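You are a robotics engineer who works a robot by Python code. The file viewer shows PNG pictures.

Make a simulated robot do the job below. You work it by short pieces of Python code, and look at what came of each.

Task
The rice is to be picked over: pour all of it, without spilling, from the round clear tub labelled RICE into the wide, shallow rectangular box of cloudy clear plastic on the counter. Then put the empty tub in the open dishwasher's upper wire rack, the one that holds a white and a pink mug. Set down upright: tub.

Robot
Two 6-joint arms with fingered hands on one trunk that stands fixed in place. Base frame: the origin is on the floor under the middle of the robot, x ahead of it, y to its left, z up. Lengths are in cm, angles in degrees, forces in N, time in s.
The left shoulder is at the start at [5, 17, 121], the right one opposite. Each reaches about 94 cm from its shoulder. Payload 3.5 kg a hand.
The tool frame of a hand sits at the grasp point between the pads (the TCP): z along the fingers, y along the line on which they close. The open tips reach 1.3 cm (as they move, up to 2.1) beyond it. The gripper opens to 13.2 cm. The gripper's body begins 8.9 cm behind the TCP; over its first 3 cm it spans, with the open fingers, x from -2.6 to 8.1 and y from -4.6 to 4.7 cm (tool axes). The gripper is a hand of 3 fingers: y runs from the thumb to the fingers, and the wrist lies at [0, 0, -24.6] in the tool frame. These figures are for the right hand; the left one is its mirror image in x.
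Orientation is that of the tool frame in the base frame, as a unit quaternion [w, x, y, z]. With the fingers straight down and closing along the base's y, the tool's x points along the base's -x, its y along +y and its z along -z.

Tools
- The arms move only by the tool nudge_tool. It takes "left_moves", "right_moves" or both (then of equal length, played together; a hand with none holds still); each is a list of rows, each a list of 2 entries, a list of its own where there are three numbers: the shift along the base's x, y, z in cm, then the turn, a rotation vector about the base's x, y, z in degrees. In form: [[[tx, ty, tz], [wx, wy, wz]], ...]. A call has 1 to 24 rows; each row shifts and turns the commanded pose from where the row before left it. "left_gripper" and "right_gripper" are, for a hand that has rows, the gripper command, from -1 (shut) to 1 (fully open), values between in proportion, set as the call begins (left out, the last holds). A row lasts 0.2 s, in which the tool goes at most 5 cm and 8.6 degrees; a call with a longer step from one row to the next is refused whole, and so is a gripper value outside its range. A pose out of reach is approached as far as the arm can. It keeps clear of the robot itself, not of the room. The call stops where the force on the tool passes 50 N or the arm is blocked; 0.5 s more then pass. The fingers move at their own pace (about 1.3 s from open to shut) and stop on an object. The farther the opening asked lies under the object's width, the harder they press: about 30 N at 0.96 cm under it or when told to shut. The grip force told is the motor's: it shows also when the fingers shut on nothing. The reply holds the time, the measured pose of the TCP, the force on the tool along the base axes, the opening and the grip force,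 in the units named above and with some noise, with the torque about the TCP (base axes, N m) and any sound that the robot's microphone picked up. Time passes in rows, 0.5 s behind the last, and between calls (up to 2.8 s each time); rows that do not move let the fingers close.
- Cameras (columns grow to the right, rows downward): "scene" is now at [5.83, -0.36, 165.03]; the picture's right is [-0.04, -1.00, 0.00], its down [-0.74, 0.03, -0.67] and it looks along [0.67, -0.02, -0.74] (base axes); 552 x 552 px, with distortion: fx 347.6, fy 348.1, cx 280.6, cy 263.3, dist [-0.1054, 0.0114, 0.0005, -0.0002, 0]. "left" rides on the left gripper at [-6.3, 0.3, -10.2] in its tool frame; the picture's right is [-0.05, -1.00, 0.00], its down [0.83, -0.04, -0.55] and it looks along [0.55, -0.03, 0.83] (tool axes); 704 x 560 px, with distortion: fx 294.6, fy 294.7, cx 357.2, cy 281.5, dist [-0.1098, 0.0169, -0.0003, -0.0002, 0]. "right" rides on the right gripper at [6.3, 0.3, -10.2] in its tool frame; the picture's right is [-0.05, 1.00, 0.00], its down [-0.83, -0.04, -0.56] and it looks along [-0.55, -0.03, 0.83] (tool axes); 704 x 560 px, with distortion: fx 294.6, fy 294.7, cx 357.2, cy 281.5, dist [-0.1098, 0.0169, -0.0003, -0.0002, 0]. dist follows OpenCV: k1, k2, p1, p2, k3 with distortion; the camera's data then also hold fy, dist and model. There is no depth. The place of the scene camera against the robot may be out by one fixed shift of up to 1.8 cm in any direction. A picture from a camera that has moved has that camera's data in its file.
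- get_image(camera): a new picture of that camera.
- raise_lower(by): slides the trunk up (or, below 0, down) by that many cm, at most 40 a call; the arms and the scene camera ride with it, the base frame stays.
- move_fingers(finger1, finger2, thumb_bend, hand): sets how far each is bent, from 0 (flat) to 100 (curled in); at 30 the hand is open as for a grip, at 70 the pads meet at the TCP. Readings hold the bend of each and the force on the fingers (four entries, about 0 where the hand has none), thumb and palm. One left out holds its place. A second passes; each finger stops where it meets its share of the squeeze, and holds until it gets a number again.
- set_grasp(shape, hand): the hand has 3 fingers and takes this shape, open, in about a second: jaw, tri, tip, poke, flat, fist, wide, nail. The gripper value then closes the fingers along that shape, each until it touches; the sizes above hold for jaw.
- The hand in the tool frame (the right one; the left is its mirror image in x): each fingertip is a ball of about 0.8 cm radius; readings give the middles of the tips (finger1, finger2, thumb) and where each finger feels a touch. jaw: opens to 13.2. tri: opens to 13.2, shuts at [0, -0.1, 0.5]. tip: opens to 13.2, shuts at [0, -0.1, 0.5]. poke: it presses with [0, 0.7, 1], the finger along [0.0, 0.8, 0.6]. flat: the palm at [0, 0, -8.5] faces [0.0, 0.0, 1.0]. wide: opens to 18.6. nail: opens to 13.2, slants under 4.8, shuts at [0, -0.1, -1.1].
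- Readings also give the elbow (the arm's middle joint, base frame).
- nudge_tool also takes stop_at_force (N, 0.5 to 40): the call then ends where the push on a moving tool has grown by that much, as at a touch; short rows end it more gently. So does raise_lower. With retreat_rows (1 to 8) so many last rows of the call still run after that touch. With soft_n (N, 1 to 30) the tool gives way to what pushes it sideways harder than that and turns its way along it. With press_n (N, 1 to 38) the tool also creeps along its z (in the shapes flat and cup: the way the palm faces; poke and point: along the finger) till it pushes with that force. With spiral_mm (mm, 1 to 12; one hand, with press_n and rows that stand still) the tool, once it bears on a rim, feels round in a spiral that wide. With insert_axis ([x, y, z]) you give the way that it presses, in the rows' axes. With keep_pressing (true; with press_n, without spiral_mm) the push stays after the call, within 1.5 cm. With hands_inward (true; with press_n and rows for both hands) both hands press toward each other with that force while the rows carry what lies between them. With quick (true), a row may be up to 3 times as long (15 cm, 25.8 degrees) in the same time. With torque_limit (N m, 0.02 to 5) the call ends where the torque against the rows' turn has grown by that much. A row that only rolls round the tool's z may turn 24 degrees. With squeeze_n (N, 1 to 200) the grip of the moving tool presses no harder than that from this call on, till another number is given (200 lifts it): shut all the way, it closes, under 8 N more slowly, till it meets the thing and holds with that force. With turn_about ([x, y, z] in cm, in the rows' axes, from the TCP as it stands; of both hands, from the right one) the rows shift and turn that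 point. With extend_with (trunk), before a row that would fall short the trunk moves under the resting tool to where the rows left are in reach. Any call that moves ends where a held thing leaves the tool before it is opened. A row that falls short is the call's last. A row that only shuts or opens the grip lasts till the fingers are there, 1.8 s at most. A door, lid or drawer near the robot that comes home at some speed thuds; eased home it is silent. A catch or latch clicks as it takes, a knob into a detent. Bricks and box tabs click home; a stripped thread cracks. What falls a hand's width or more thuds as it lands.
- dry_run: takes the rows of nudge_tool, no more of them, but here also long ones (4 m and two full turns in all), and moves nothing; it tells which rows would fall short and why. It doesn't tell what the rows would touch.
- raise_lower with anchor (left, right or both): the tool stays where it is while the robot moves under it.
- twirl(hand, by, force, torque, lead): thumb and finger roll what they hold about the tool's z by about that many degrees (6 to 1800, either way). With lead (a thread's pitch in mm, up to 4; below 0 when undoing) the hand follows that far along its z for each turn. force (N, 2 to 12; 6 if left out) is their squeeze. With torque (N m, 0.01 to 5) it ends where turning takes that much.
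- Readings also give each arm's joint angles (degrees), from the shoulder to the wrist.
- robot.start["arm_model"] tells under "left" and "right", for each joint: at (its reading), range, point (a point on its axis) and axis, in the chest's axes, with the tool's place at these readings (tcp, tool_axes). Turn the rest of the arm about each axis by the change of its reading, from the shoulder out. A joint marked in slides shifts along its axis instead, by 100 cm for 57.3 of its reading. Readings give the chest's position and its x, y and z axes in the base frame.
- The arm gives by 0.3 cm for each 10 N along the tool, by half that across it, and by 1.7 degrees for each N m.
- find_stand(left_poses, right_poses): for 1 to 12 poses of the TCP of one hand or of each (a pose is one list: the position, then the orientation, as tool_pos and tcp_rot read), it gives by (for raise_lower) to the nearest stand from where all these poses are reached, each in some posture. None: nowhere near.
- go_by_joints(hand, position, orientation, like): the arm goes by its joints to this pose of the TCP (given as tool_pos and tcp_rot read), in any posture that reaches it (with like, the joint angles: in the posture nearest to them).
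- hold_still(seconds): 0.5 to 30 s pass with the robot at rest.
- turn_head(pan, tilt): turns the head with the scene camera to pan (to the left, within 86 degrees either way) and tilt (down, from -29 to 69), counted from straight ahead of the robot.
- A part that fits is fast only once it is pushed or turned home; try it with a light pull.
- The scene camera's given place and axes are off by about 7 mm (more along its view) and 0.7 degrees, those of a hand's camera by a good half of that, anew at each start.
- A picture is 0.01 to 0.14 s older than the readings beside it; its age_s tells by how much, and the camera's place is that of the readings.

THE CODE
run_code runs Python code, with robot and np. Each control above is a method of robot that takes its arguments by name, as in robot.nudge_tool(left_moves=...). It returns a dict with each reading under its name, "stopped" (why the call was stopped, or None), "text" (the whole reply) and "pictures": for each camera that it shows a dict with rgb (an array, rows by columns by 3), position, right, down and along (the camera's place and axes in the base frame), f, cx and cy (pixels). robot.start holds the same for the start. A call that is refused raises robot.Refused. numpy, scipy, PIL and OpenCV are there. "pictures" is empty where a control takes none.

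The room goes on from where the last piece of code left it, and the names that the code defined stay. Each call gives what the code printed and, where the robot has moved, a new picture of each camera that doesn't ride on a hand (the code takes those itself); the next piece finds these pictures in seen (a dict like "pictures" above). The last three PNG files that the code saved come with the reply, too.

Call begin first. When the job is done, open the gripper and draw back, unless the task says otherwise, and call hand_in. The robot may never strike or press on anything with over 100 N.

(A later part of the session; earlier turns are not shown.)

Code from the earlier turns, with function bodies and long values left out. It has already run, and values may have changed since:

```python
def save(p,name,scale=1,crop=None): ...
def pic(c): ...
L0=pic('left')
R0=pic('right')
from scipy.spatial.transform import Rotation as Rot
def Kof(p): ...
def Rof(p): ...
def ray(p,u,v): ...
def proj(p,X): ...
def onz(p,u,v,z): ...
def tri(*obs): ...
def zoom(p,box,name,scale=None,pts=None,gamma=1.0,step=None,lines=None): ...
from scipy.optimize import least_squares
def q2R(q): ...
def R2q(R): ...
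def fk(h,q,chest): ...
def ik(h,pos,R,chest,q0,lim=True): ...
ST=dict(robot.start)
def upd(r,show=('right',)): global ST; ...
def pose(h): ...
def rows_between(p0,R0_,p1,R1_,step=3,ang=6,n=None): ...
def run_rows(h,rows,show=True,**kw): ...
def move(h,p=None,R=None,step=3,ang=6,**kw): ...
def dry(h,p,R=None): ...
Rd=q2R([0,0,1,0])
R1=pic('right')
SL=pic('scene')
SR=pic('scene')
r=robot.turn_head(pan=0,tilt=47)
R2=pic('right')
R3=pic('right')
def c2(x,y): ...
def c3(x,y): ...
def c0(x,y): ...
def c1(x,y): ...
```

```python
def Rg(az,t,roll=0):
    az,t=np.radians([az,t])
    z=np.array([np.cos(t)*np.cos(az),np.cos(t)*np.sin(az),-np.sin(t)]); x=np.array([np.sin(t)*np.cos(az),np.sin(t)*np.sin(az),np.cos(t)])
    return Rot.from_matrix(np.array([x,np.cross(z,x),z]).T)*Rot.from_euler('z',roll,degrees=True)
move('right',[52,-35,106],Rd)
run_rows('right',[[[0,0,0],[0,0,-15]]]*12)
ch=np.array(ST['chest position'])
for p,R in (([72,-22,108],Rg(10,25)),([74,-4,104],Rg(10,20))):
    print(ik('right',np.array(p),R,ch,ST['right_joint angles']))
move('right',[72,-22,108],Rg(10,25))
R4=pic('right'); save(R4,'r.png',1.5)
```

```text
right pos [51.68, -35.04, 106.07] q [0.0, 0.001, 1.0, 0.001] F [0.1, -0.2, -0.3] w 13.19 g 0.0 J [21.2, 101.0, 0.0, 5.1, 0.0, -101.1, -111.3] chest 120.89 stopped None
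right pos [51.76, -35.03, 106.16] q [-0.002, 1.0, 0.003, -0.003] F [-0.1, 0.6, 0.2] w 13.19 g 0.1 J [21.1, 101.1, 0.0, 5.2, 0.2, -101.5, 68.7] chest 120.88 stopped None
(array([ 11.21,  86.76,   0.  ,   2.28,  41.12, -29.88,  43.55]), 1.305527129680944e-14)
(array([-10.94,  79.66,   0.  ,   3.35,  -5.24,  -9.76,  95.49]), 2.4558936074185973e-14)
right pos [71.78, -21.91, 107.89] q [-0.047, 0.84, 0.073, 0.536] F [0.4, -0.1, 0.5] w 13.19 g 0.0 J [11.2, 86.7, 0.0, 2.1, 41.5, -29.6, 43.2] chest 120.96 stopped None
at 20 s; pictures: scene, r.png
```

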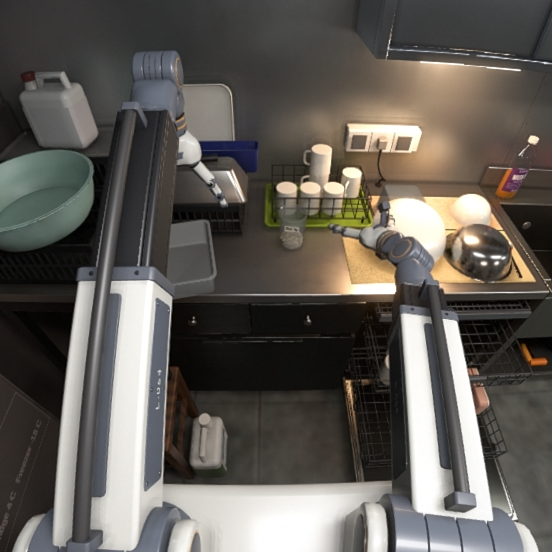

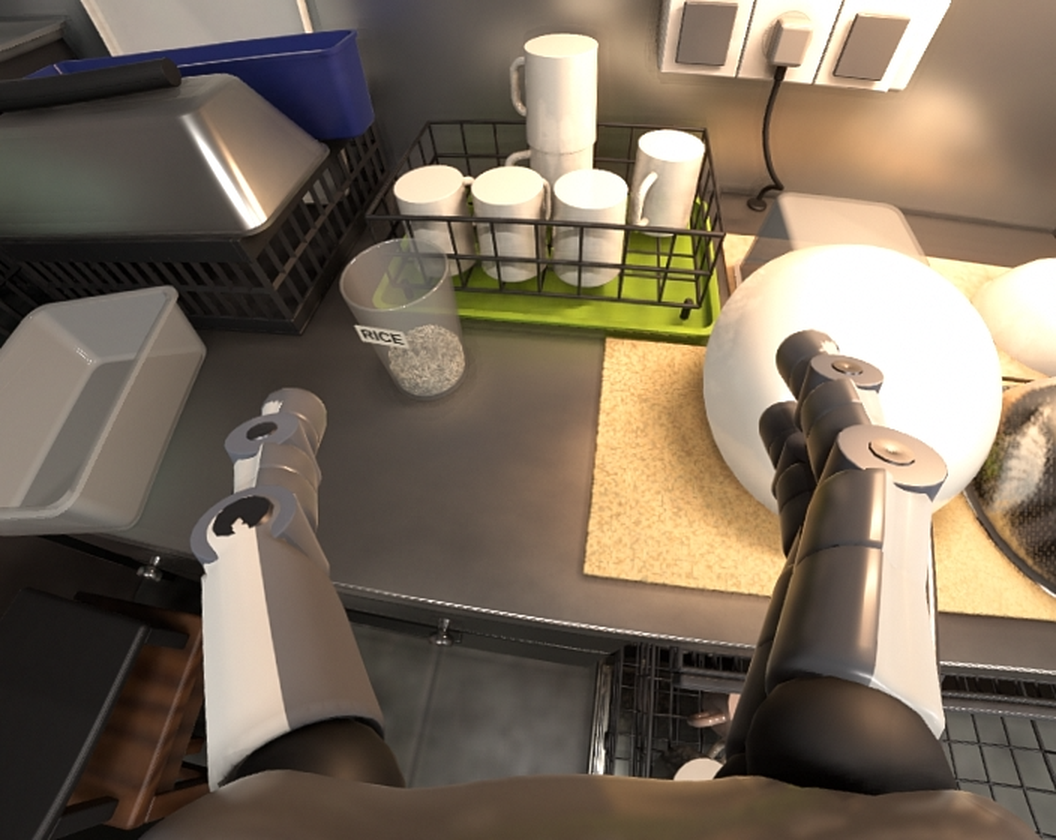

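```python
print('fridge foot',onz(L0,472/1.5,310/1.5,0),onz(L0,478/1.5,560/1.5,0))
for uv in ((492,100),(485,350),(470,680)):
    o,d=ray(SL,uv[0]/1.6,uv[1]/1.6); print(o,d,[ (o+d*(y-o[1])/d[1]) for y in (45,50)])
move('right',[74,-4,106],Rg(10,22))
R5=pic('right'); save(R5,'r.png',1.5)
```

```text
fridge foot [20.31 35.48  0.  ] [-98.65  36.17   0.  ]
[  2.63   9.2  168.29] [0.63 0.78 0.02] [array([ 31.48,  45.  , 169.06]), array([ 35.51,  50.  , 169.17])]
[  2.63   9.2  168.29] [ 0.58  0.72 -0.38] [array([ 31.5 ,  45.  , 149.12]), array([ 35.53,  50.  , 146.45])]
[  2.63   9.2  168.29] [ 0.35  0.45 -0.82] [array([ 30.96,  45.  , 102.23]), array([34.91, 50.  , 93.  ])]
right pos [74.38, -3.87, 105.97] q [-0.048, 0.825, 0.072, 0.558] F [0.6, 0.0, -0.2] w 13.19 g 0.0 J [-11.1, 83.1, 0.0, 3.4, -4.3, -14.9, 94.4] chest 120.95 stopped None
at 22 s; pictures: scene, r.png
```

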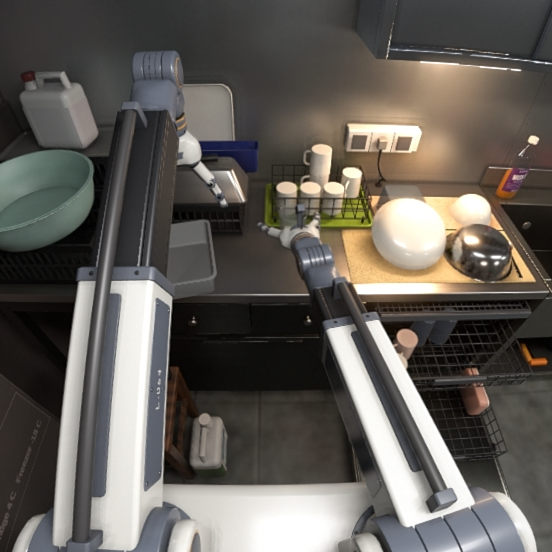

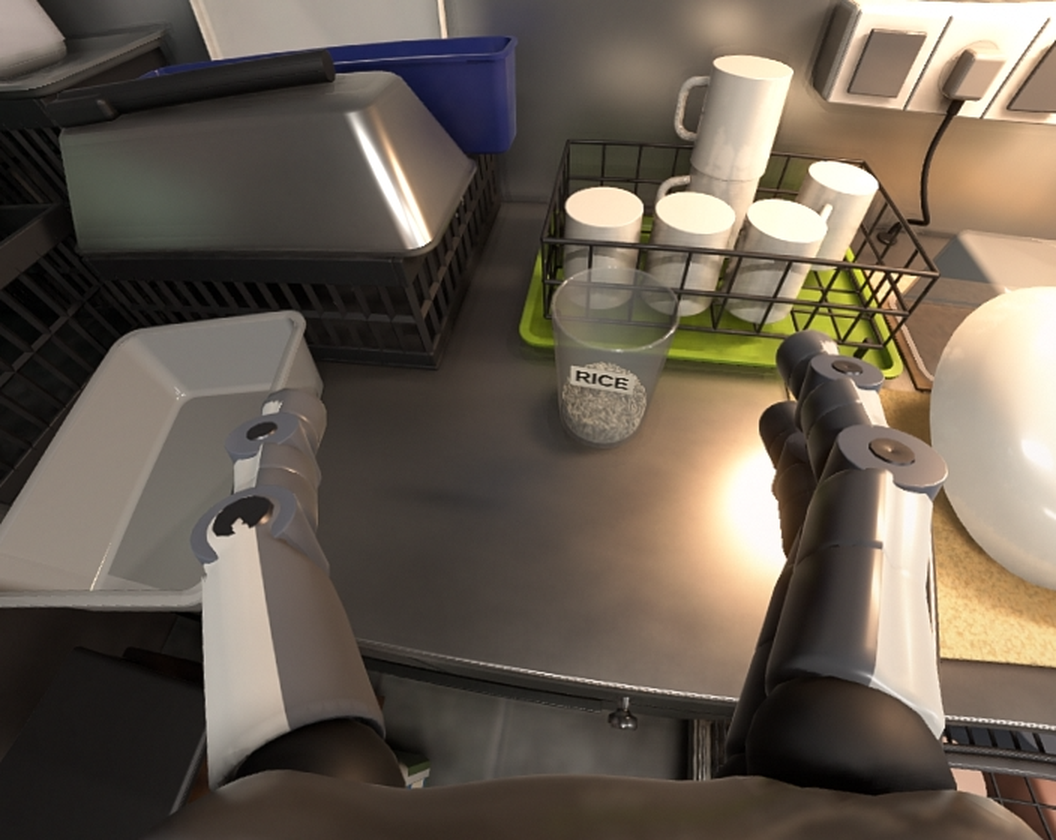

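```python
ch=np.array(ST['chest position'])
print(ik('left',np.array([72,30,130]),Rg(-5,28,180),ch,ST['left_joint angles']))
move('left',[72,30,130],Rg(-5,28,180))
L1=pic('left'); save(L1,'l.png',1.5)
zoom(R4,(205,145,335,275),'a.png',scale=8,gamma=.8)
zoom(R5,(345,170,475,305),'b.png',scale=8,gamma=.8)
```

```text
(array([ 18.24, 113.23,   0.  ,   5.72,  24.86, -55.96,  64.05]), 3.499937311422146e-13)
left pos [71.89, 29.89, 130.32] q [0.515, 0.038, 0.856, -0.022] F [-0.2, 0.4, -0.1] w 13.19 g 0.1 J [18.2, 113.8, 0.0, 5.6, 24.6, -56.2, 64.3] chest 120.96 stopped None
at 25 s; pictures: scene, l.png, a.png, b.png
```

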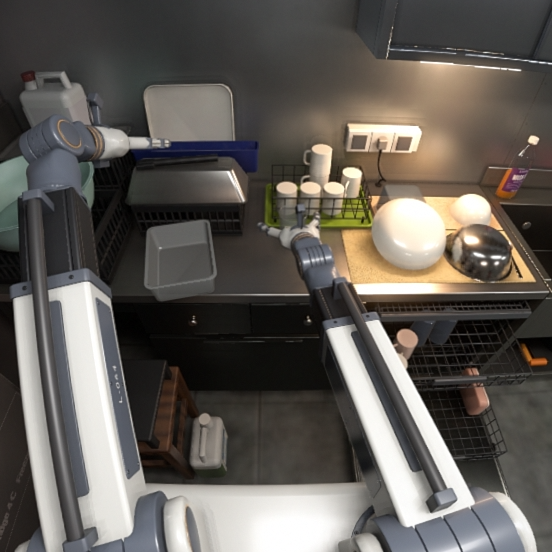

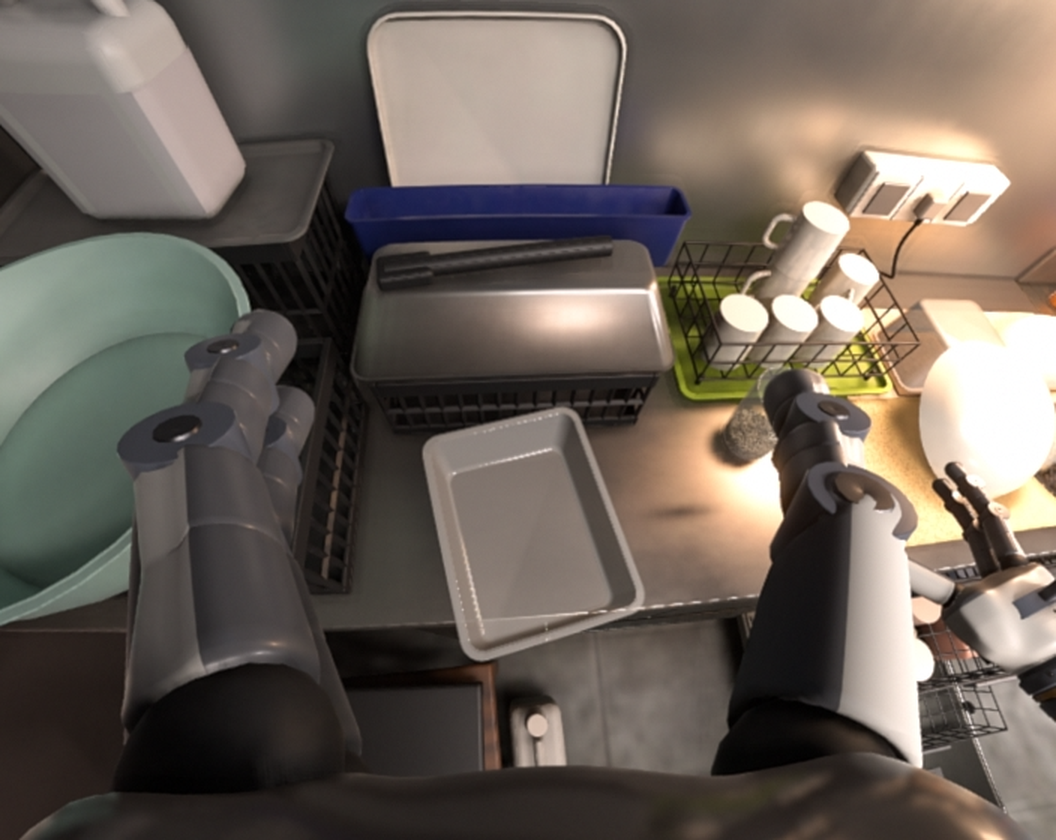

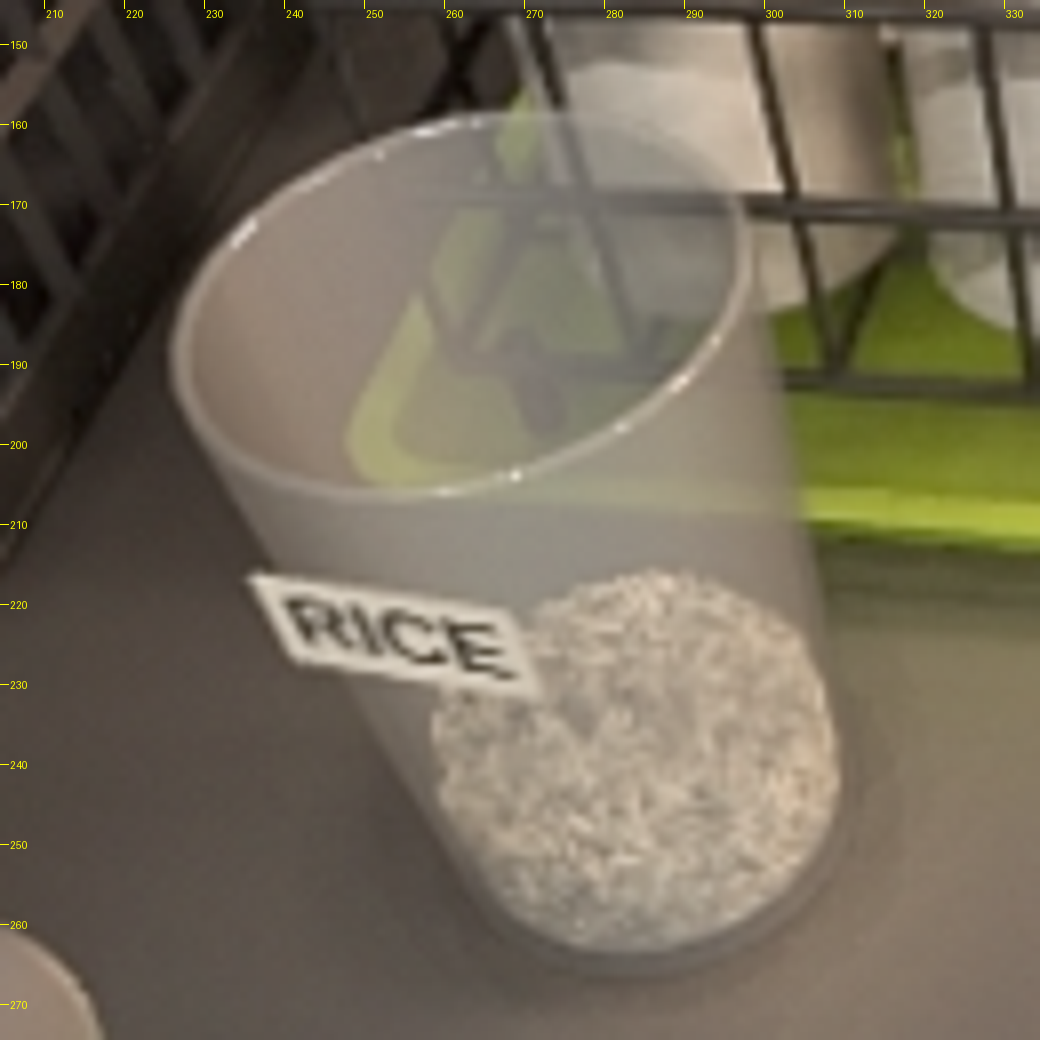

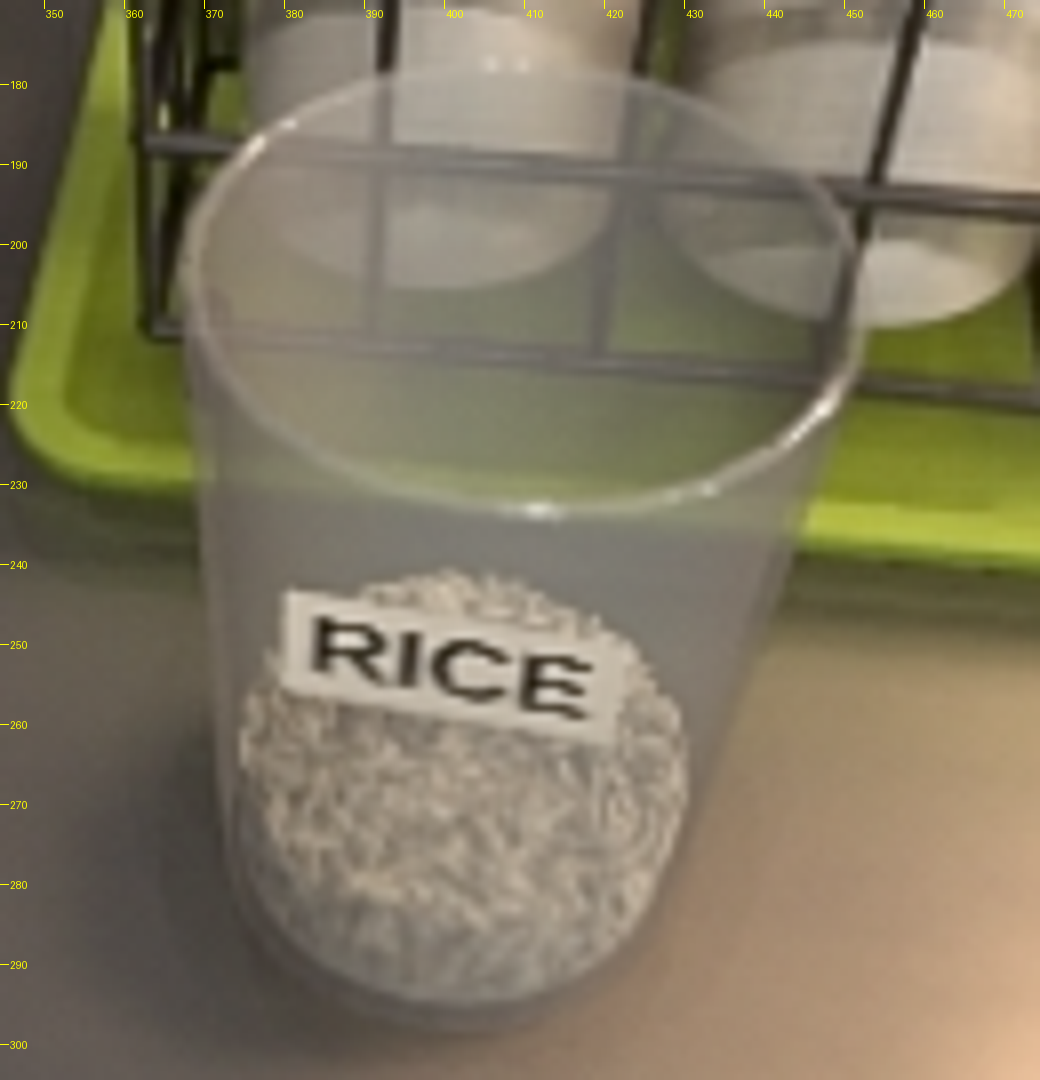

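```python
def z4(x,y): return (R4,205+x/8-.5,145+y/8-.5)
def z5(x,y): return (R5,345+x/8-.5,170+y/8-.5)
def z0(x,y): return (R0,400+x/10-.5,300+y/10-.5)
rim=[z4(*p) for p in[(180,360),(243,233),(430,131),(520,117),(740,235),(682,380),(515,475),(400,495),(230,452)]]+[z5(*p) for p in[(192,275),(255,145),(480,70),(720,117),(860,300),(825,408),(540,510),(300,440)]]+[z0(*p) for p in[(380,745),(555,640),(700,622),(835,735),(775,845),(600,923),(400,900)]]
def fitc(obs,x0):
    f=lambda x:[np.linalg.norm(onz(p,u,v,x[2])[:2]-x[:2])-x[3] for p,u,v in obs]
    s=least_squares(f,x0); return s.x,np.abs(s.fun).max()
print('rim',fitc(rim,[92,-3,96,4]))
base=[z4(*p) for p in[(480,905),(550,960),(640,978),(740,950),(815,880)]]+[z5(*p) for p in[(255,925),(340,1005),(450,1030),(560,1005),(640,935)]]
print('base',fitc(base,[92,-3,82,3.3]))
print('label TL',tri(z4(248,574),z5(287,591)),'BR',tri(z4(545,697),z5(615,745)))
def im(p,x,y): return (p,x/1.5-.5,y/1.5-.5)
print('mat near',tri(im(R4,585,575),(R0,358,261),(L0,625.5,82.5)))
print('mat far',tri(im(R4,606,338),(R0,363,354.5)))
print('crate corner',tri(im(R4,302,335),im(R5,437,368),im(L1,637,423)))
print('box FR',tri(im(R4,174,288),im(R5,301,313),im(L1,572,409)))
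print('box FL',tri(im(R4,38,308),im(R5,126,334),im(L1,426,441)))
print('box NR',tri(im(L0,548,120),im(L1,640,607),(R0,605,253)))
print('box NL',tri(im(L0,333,163),im(L1,473,658)))
print('green tray corner',tri(im(R4,378,305),im(R5,524,340),im(L1,688,400)))
print('pan corner',tri(im(R4,262,236),im(R5,430,254),im(L1,668,368)))
```

```text
rim (array([91.75, -6.36, 95.13,  4.37]), np.float64(0.7139274996181424))
base (array([91.77, -6.25, 81.77,  3.72]), np.float64(0.08982584529650639))
label TL (array([87.61, -3.72, 92.84]), [0.01, 0.01]) BR (array([87.16, -8.17, 90.95]), [0.02, 0.02])
mat near (array([ 73.78, -24.05,  82.04]), [0.64, 0.4, 0.28])
mat far (array([ 92.7 , -23.89,  88.03]), [0.17, 0.17])
crate corner (array([95.94, 10.96, 81.82]), [0.49, 0.27, 0.74])
box FR (array([94.31, 22.08, 90.03]), [0.36, 0.26, 0.51])
box FL (array([90.6 , 41.05, 89.76]), [0.22, 0.25, 0.41])
box NR (array([69.7 , 17.01, 89.9 ]), [0.29, 0.16, 0.19])
box NL (array([65.8 , 34.93, 92.09]), [0.1, 0.1])
green tray corner (array([99.69,  2.25, 82.99]), [0.03, 0.22, 0.22])
pan corner (array([97.61,  9.5 , 94.32]), [0.51, 0.32, 0.48])
at 25 s; pictures: none, as the robot has not moved
```

```python
r=robot.raise_lower(by=-20,anchor='both'); upd(r,('left','right'))
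T_=20; AZ=8
Rgr=Rg(AZ,T_)
G=np.array([91.75,-6.3,91.8])
f=np.array([np.cos(np.radians(AZ)),np.sin(np.radians(AZ)),0])
move('right',G-11*f+[0,0,3],Rgr,step=2)
R6=pic('right'); L2=pic('left')
def circ(c,r,n=36): 
    a=np.linspace(0,2*np.pi,n,endpoint=False); return np.array(c)+r*np.c_[np.cos(a),np.sin(a),0*a]
tubpts=np.r_[circ([91.75,-6.33,95.13],4.37),circ([91.77,-6.25,81.77],3.72)]
zoom(R6,(230,60,500,330),'a.png',scale=4,pts=tubpts)
save(L2,'l.png',1.5)
```

```text
left pos [71.91, 29.9, 130.37] q [0.515, 0.037, 0.856, -0.021] F [0.4, 0.1, -0.9] w 13.19 g 0.0 J [18.2, 130.7, 0.0, 11.8, 21.4, -71.8, 71.6] chest 101.11 stopped None
right pos [74.34, -3.88, 106.14] q [-0.048, 0.825, 0.073, 0.559] F [0.0, 0.0, 0.2] w 13.19 g 0.0 J [-11.0, 106.6, 0.0, 4.4, -1.6, -38.3, 91.6] chest 101.11 stopped None
right pos [81.0, -7.79, 94.85] q [-0.041, 0.818, 0.056, 0.571] F [-0.2, 0.6, 0.9] w 13.19 g 0.1 J [-6.3, 92.2, 0.0, 6.5, 4.6, -22.3, 85.3] chest 101.11 stopped None
at 30 s; pictures: scene, a.png, l.png
```

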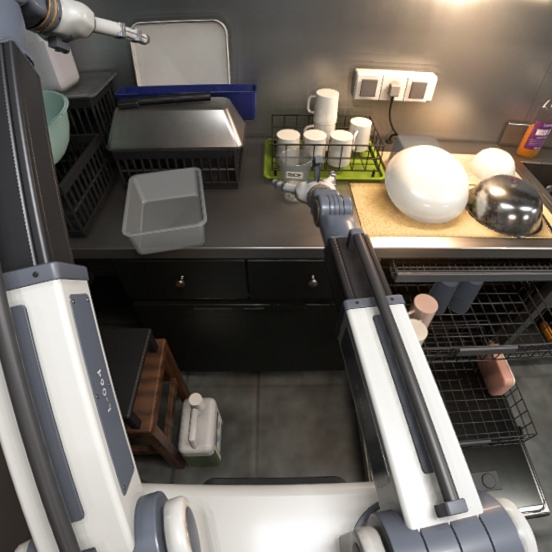

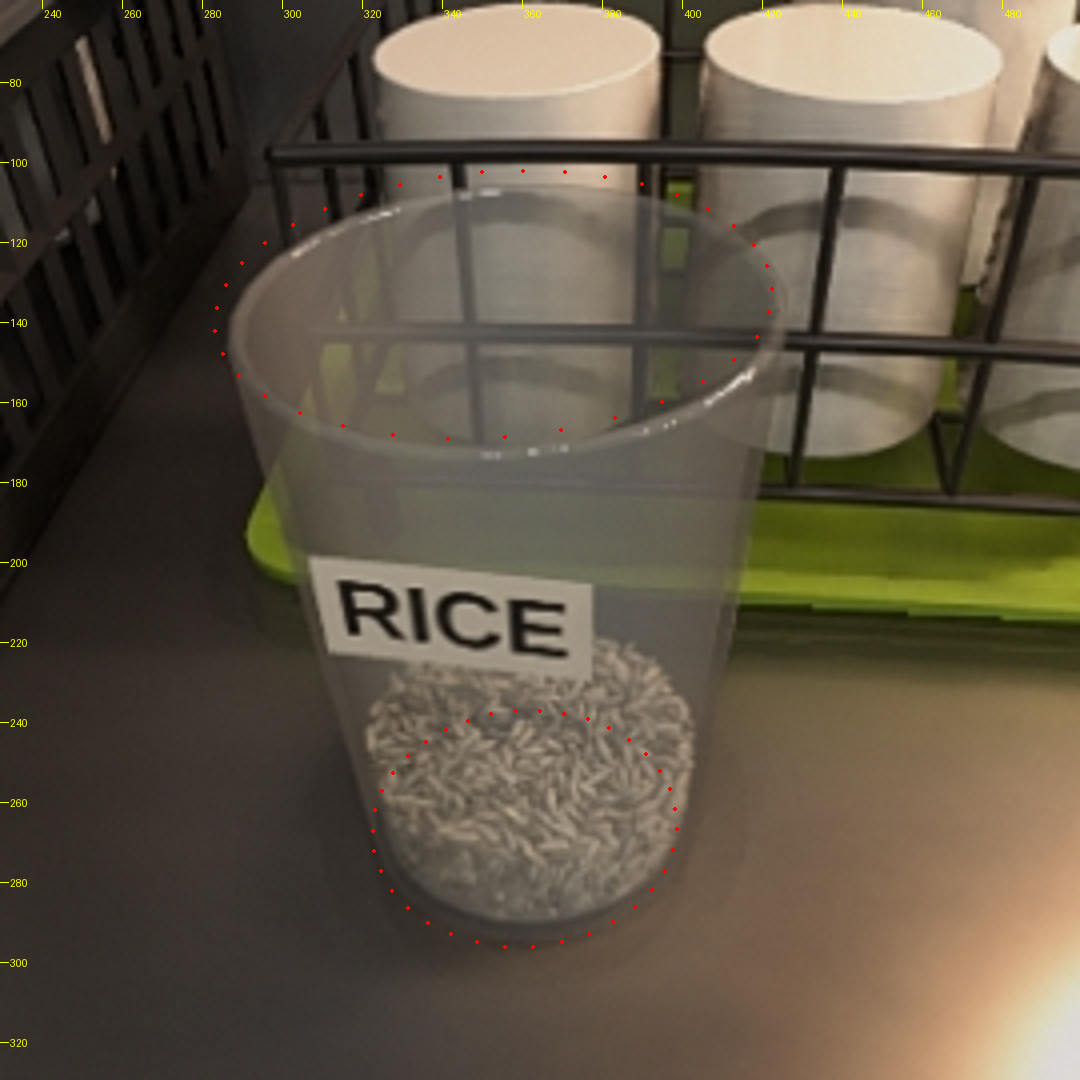

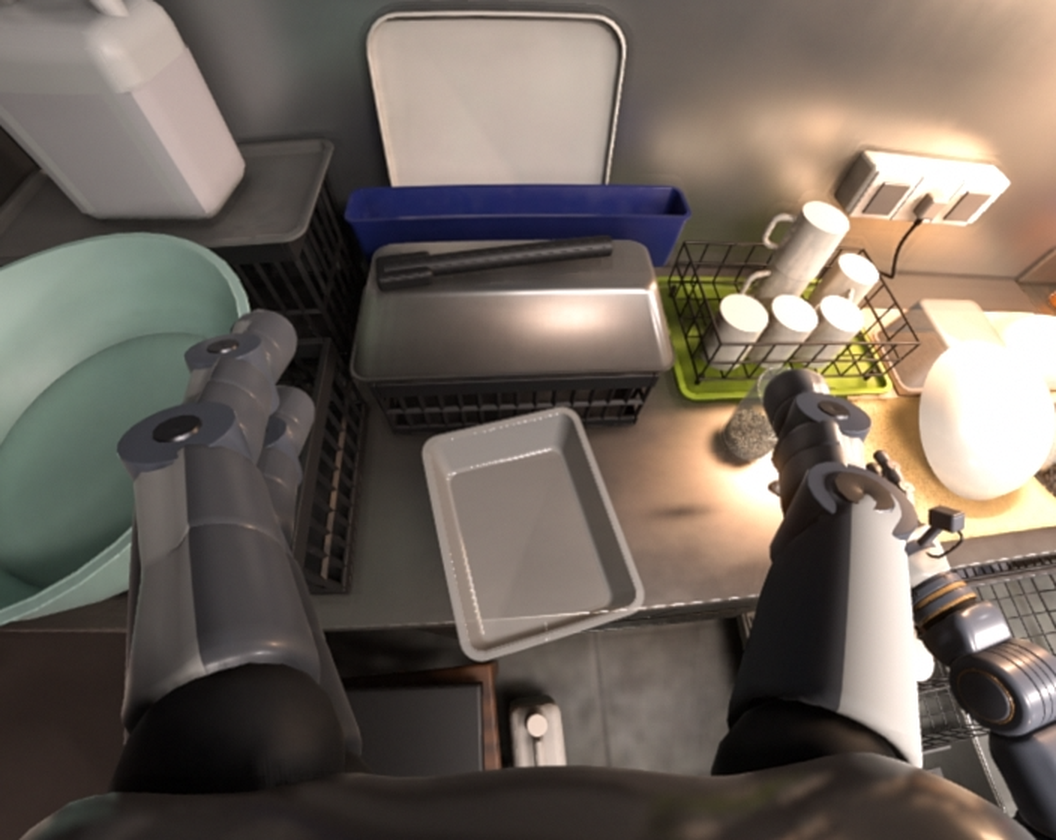

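```python
def z6(x,y): return (R6,230+x/4-.5,60+y/4-.5)
rim2=rim[:17]+[z6(*p) for p in[(238,340),(305,248),(385,213),(490,193),(700,220),(780,300),(730,388),(645,431),(490,455),(310,422)]]
xr,e=fitc(rim2,[92,-6,95,4.3]); print(xr,e)
base2=base+[z6(*p) for p in[(400,880),(460,925),(530,940),(600,925),(655,885)]]
xb,e=fitc(base2,[92,-6,82,3.6]); print(xb,e)
G=np.array([xr[0]+0.1,xr[1],xr[2]-3.1]); print(G)
move('right',G-6*f+[0,0,.5],Rgr,step=1.5)
r=move('right',G,Rgr,step=1,stop_at_force=4)
R7=pic('right'); save(R7,'r.png',1.5)
print(ST['right_finger forces'])
```

```text
[91.98 -6.41 94.69  4.37] 0.14275048633304888
[91.76 -6.32 81.86  3.69] 0.2140662453125155
[92.08 -6.41 91.59]
right pos [86.11, -7.26, 91.97] q [-0.041, 0.818, 0.056, 0.571] F [-0.4, -0.1, 0.4] w 13.19 g 0.1 J [-6.4, 89.4, 0.0, 9.4, 5.0, -19.6, 84.9] chest 101.11 stopped None
right pos [91.88, -6.55, 91.62] q [-0.041, 0.816, 0.057, 0.574] F [0.0, -0.2, 0.2] w 13.19 g 0.1 J [-6.5, 89.0, 0.0, 12.8, 4.8, -18.7, 85.0] chest 101.11 stopped None
[0.0, 0.1, 0.1, 0.0, 0.0, 0.0]
at 34 s; pictures: scene, r.png
```

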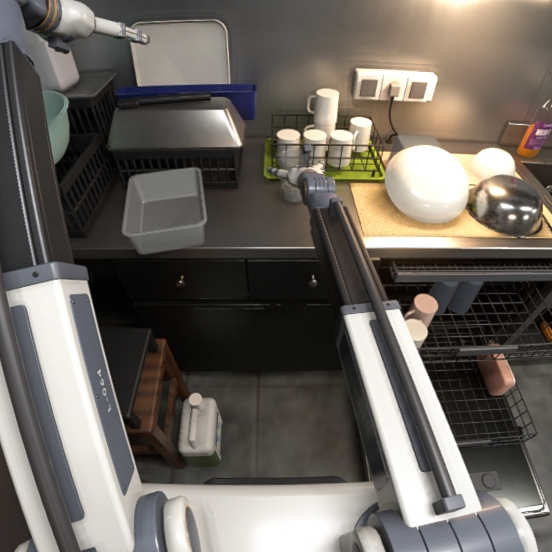

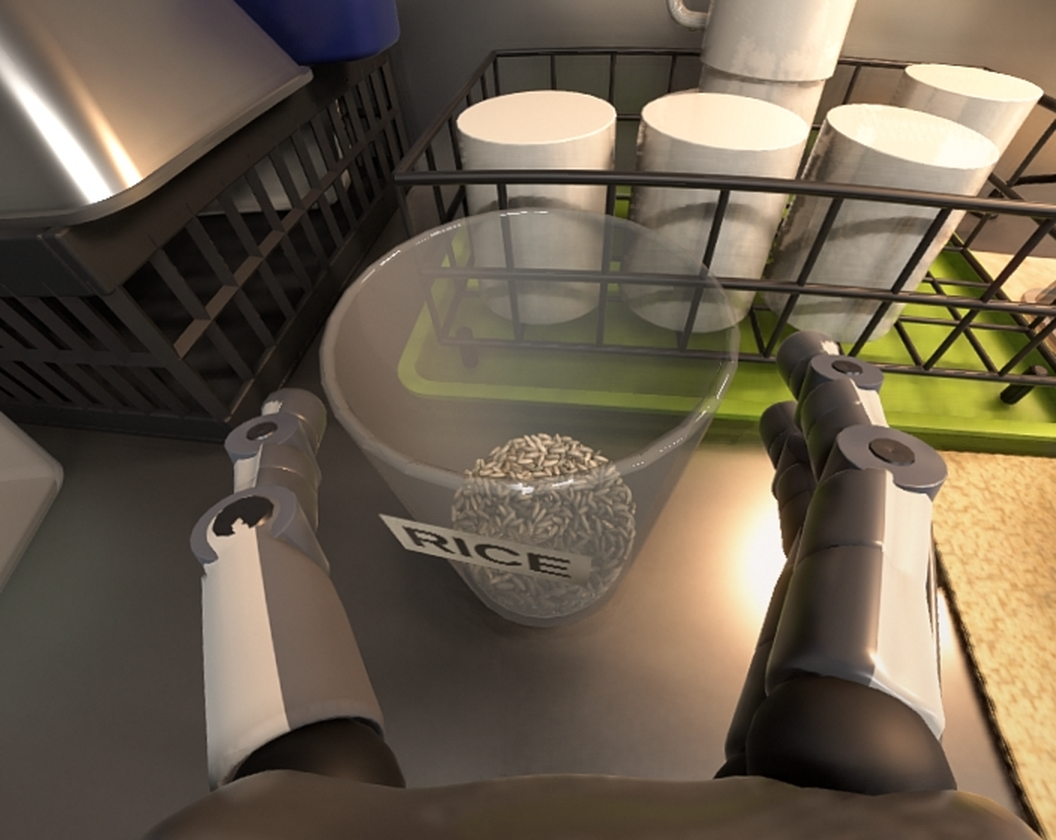

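```python
r=robot.hold_still(seconds=3); upd(r); F0=np.array(r['right_contact_force']); print(r['right_ft_torque'])
Z=[[0,0,0],[0,0,0]]
r=run_rows('right',[[[-0.1,0.1,0],[0,0,0]]]+[Z]*3,right_gripper=0.55,squeeze_n=12)
print(ST['right_fingertips'],ST['right_finger forces'])
R8=pic('right'); save(R8,'r.png',1.5)
```

```text
right pos [91.88, -6.55, 91.62] q [-0.041, 0.816, 0.057, 0.574] F [1.0, 0.3, -0.5] w 13.19 g 0.0 J [-6.5, 89.0, 0.0, 12.8, 4.8, -18.7, 85.0] chest 101.11 stopped None
[0.0, 0.0, -0.01]
right pos [91.89, -6.4, 91.67] q [-0.041, 0.816, 0.057, 0.574] F [-1.2, -0.7, -0.2] w 10.44 g 2.0 J [-6.6, 89.0, 0.0, 12.7, 4.5, -18.7, 85.4] chest 101.11 stopped None
[[1.2, 5.8, 0.65], [-1.29, 5.8, 0.6], [-0.01, -6.01, 0.41]] [0.1, 0.0, 0.0, 0.0, 0.1, 0.1]
at 39 s; pictures: scene, r.png
```

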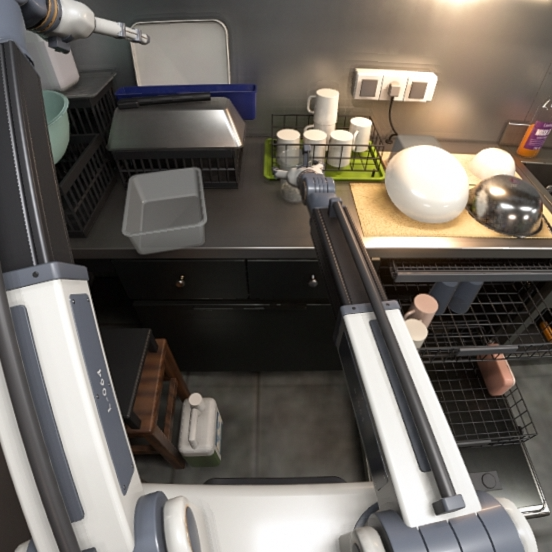

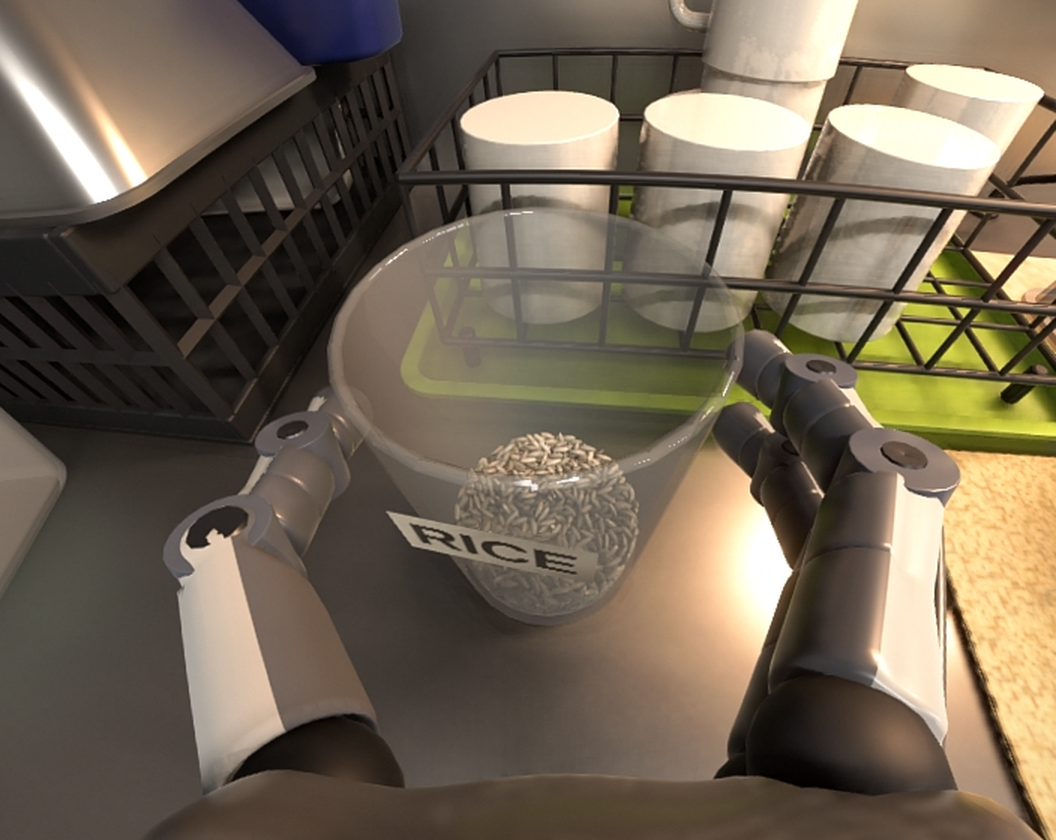

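```python
r=run_rows('right',[Z]*6,right_gripper=-1,squeeze_n=12)
print(r['text'])
R9=pic('right'); save(R9,'r.png',1.5)
```

```text
right pos [91.9, -6.4, 91.66] q [-0.043, 0.815, 0.058, 0.575] F [0.2, -0.5, 0.0] w 7.59 g 12.9 J [-6.6, 89.0, 0.0, 12.7, 4.6, -18.7, 85.3] chest 101.11 stopped None
time_s: 41.0
left_tool_pos: [71.95, 29.91, 130.26]
left_tcp_rot: [0.514, 0.038, 0.856, -0.022]
left_contact_force: [0.2, -0.3, -0.4]
left_mean force: [-0.11, -0.04, 0.04]
left_ft_torque: [0.0, -0.03, 0.04]
left_width: 13.19
left_grip_force: 0.0
left_shape: jaw
left_bend: [30.0, 30.0, 30.0]
left_finger forces: [0.0, 0.1, 0.1, 0.0, 0.1, 0.0]
left_fingertips: [[-1.14, 7.43, 0.48], [1.22, 7.42, 0.48], [0.01, -7.5, 0.42]]
left_joint angles: [18.1, 130.6, 0.0, 11.8, 21.3, -71.8, 71.7]
left_elbow: [42.99, 29.28, 135.11]
right_tool_pos: [91.9, -6.4, 91.66]
right_tcp_rot: [-0.043, 0.815, 0.058, 0.575]
right_contact_force: [0.2, -0.5, 0.0]
right_mean force: [-0.06, 0.19, 0.06]
right_ft_torque: [0.05, -0.02, 0.03]
right_width: 7.59
right_grip_force: 12.9
right_shape: jaw
right_bend: [47.0, 47.0, 47.0]
right_finger forces: [6.0, 6.1, 0.1, 0.0, 12.2, 0.0]
right_fingertips: [[1.24, 4.53, 0.51], [-1.23, 4.48, 0.41], [-0.09, -4.97, 0.42]]
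right_touch: [[1.2, 3.99, 0.39], [-1.17, 4.03, 0.37], [0.11, -4.25, 0.54]]
right_joint angles: [-6.6, 89.0, 0.0, 12.7, 4.6, -18.7, 85.3]
right_elbow: [58.87, -10.6, 100.15]
right joints allow a turn about the tool's z of: [80.0, -260.0]
trunk travel left (down, up): [-49.5, 21.5]
chest position: [0.11, 0.05, 101.11]
chest axes: [[1.0, 0.0, -0.0012], [0.0, 1.0, -0.0003], [0.0012, 0.0003, 1.0]]
head pan, tilt: [0.0, 46.9]
at 41 s; pictures: scene, r.png
```

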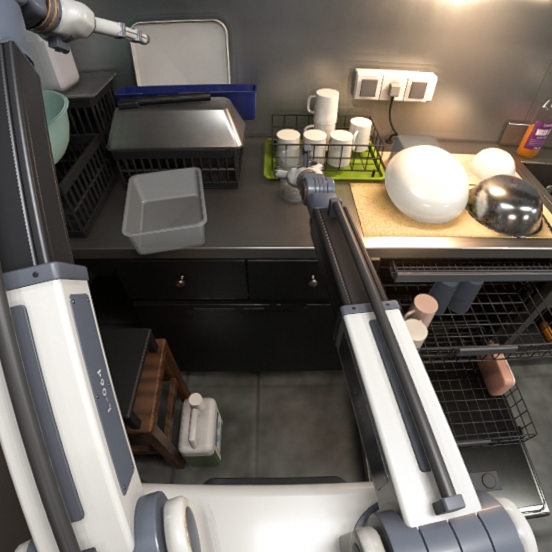

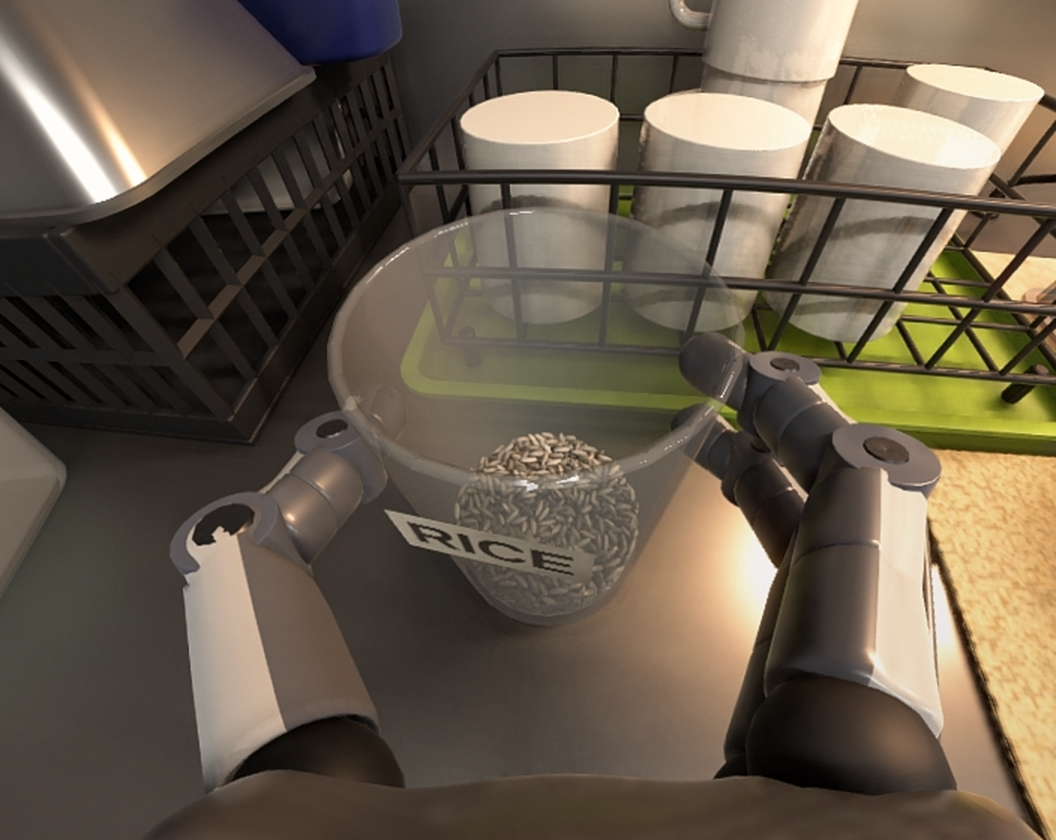

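```python
pG,RG=pose('right')
A_t=RG.inv().apply([0,0,1.])
M_t=RG.inv().apply(np.array([91.95,-6.38,94.7])-pG)
HT=12.85; RT=4.45; RB=3.7
B_t=M_t-HT*A_t
print(A_t,M_t,B_t)
move('right',pG+[-0.5,0,4],step=0.7)
r=robot.hold_still(seconds=5); upd(r); print(r['right_mean force'],r['right_ft_torque'],r['right_finger forces'])
R10=pic('right'); save(R10,'r.png',1.5)
zoom(L2,(260,250,450,460),'a.png',scale=5)
zoom(seen['scene'],(105,150,230,270),'b.png',scale=8)
SB=seen['scene']
```

```text
[ 0.94 -0.   -0.34] [ 2.88 -0.02 -0.97] [-9.23  0.02  3.34]
right pos [91.39, -6.44, 95.55] q [-0.041, 0.816, 0.057, 0.573] F [-0.4, 0.1, -1.4] w 7.59 g 12.3 J [-6.7, 92.6, 0.0, 12.5, 3.6, -22.3, 86.3] chest 101.11 stopped None
right pos [91.4, -6.44, 95.53] q [-0.041, 0.816, 0.057, 0.573] F [-0.3, 0.4, -1.4] w 7.59 g 11.7 J [-6.7, 92.6, 0.0, 12.5, 3.6, -22.3, 86.3] chest 101.1 stopped None
[-0.09, -0.06, -1.63] [0.01, 0.01, 0.03] [6.1, 6.2, 0.0, 0.1, 12.2, 0.0]
at 48 s; pictures: scene, r.png, a.png, b.png
```

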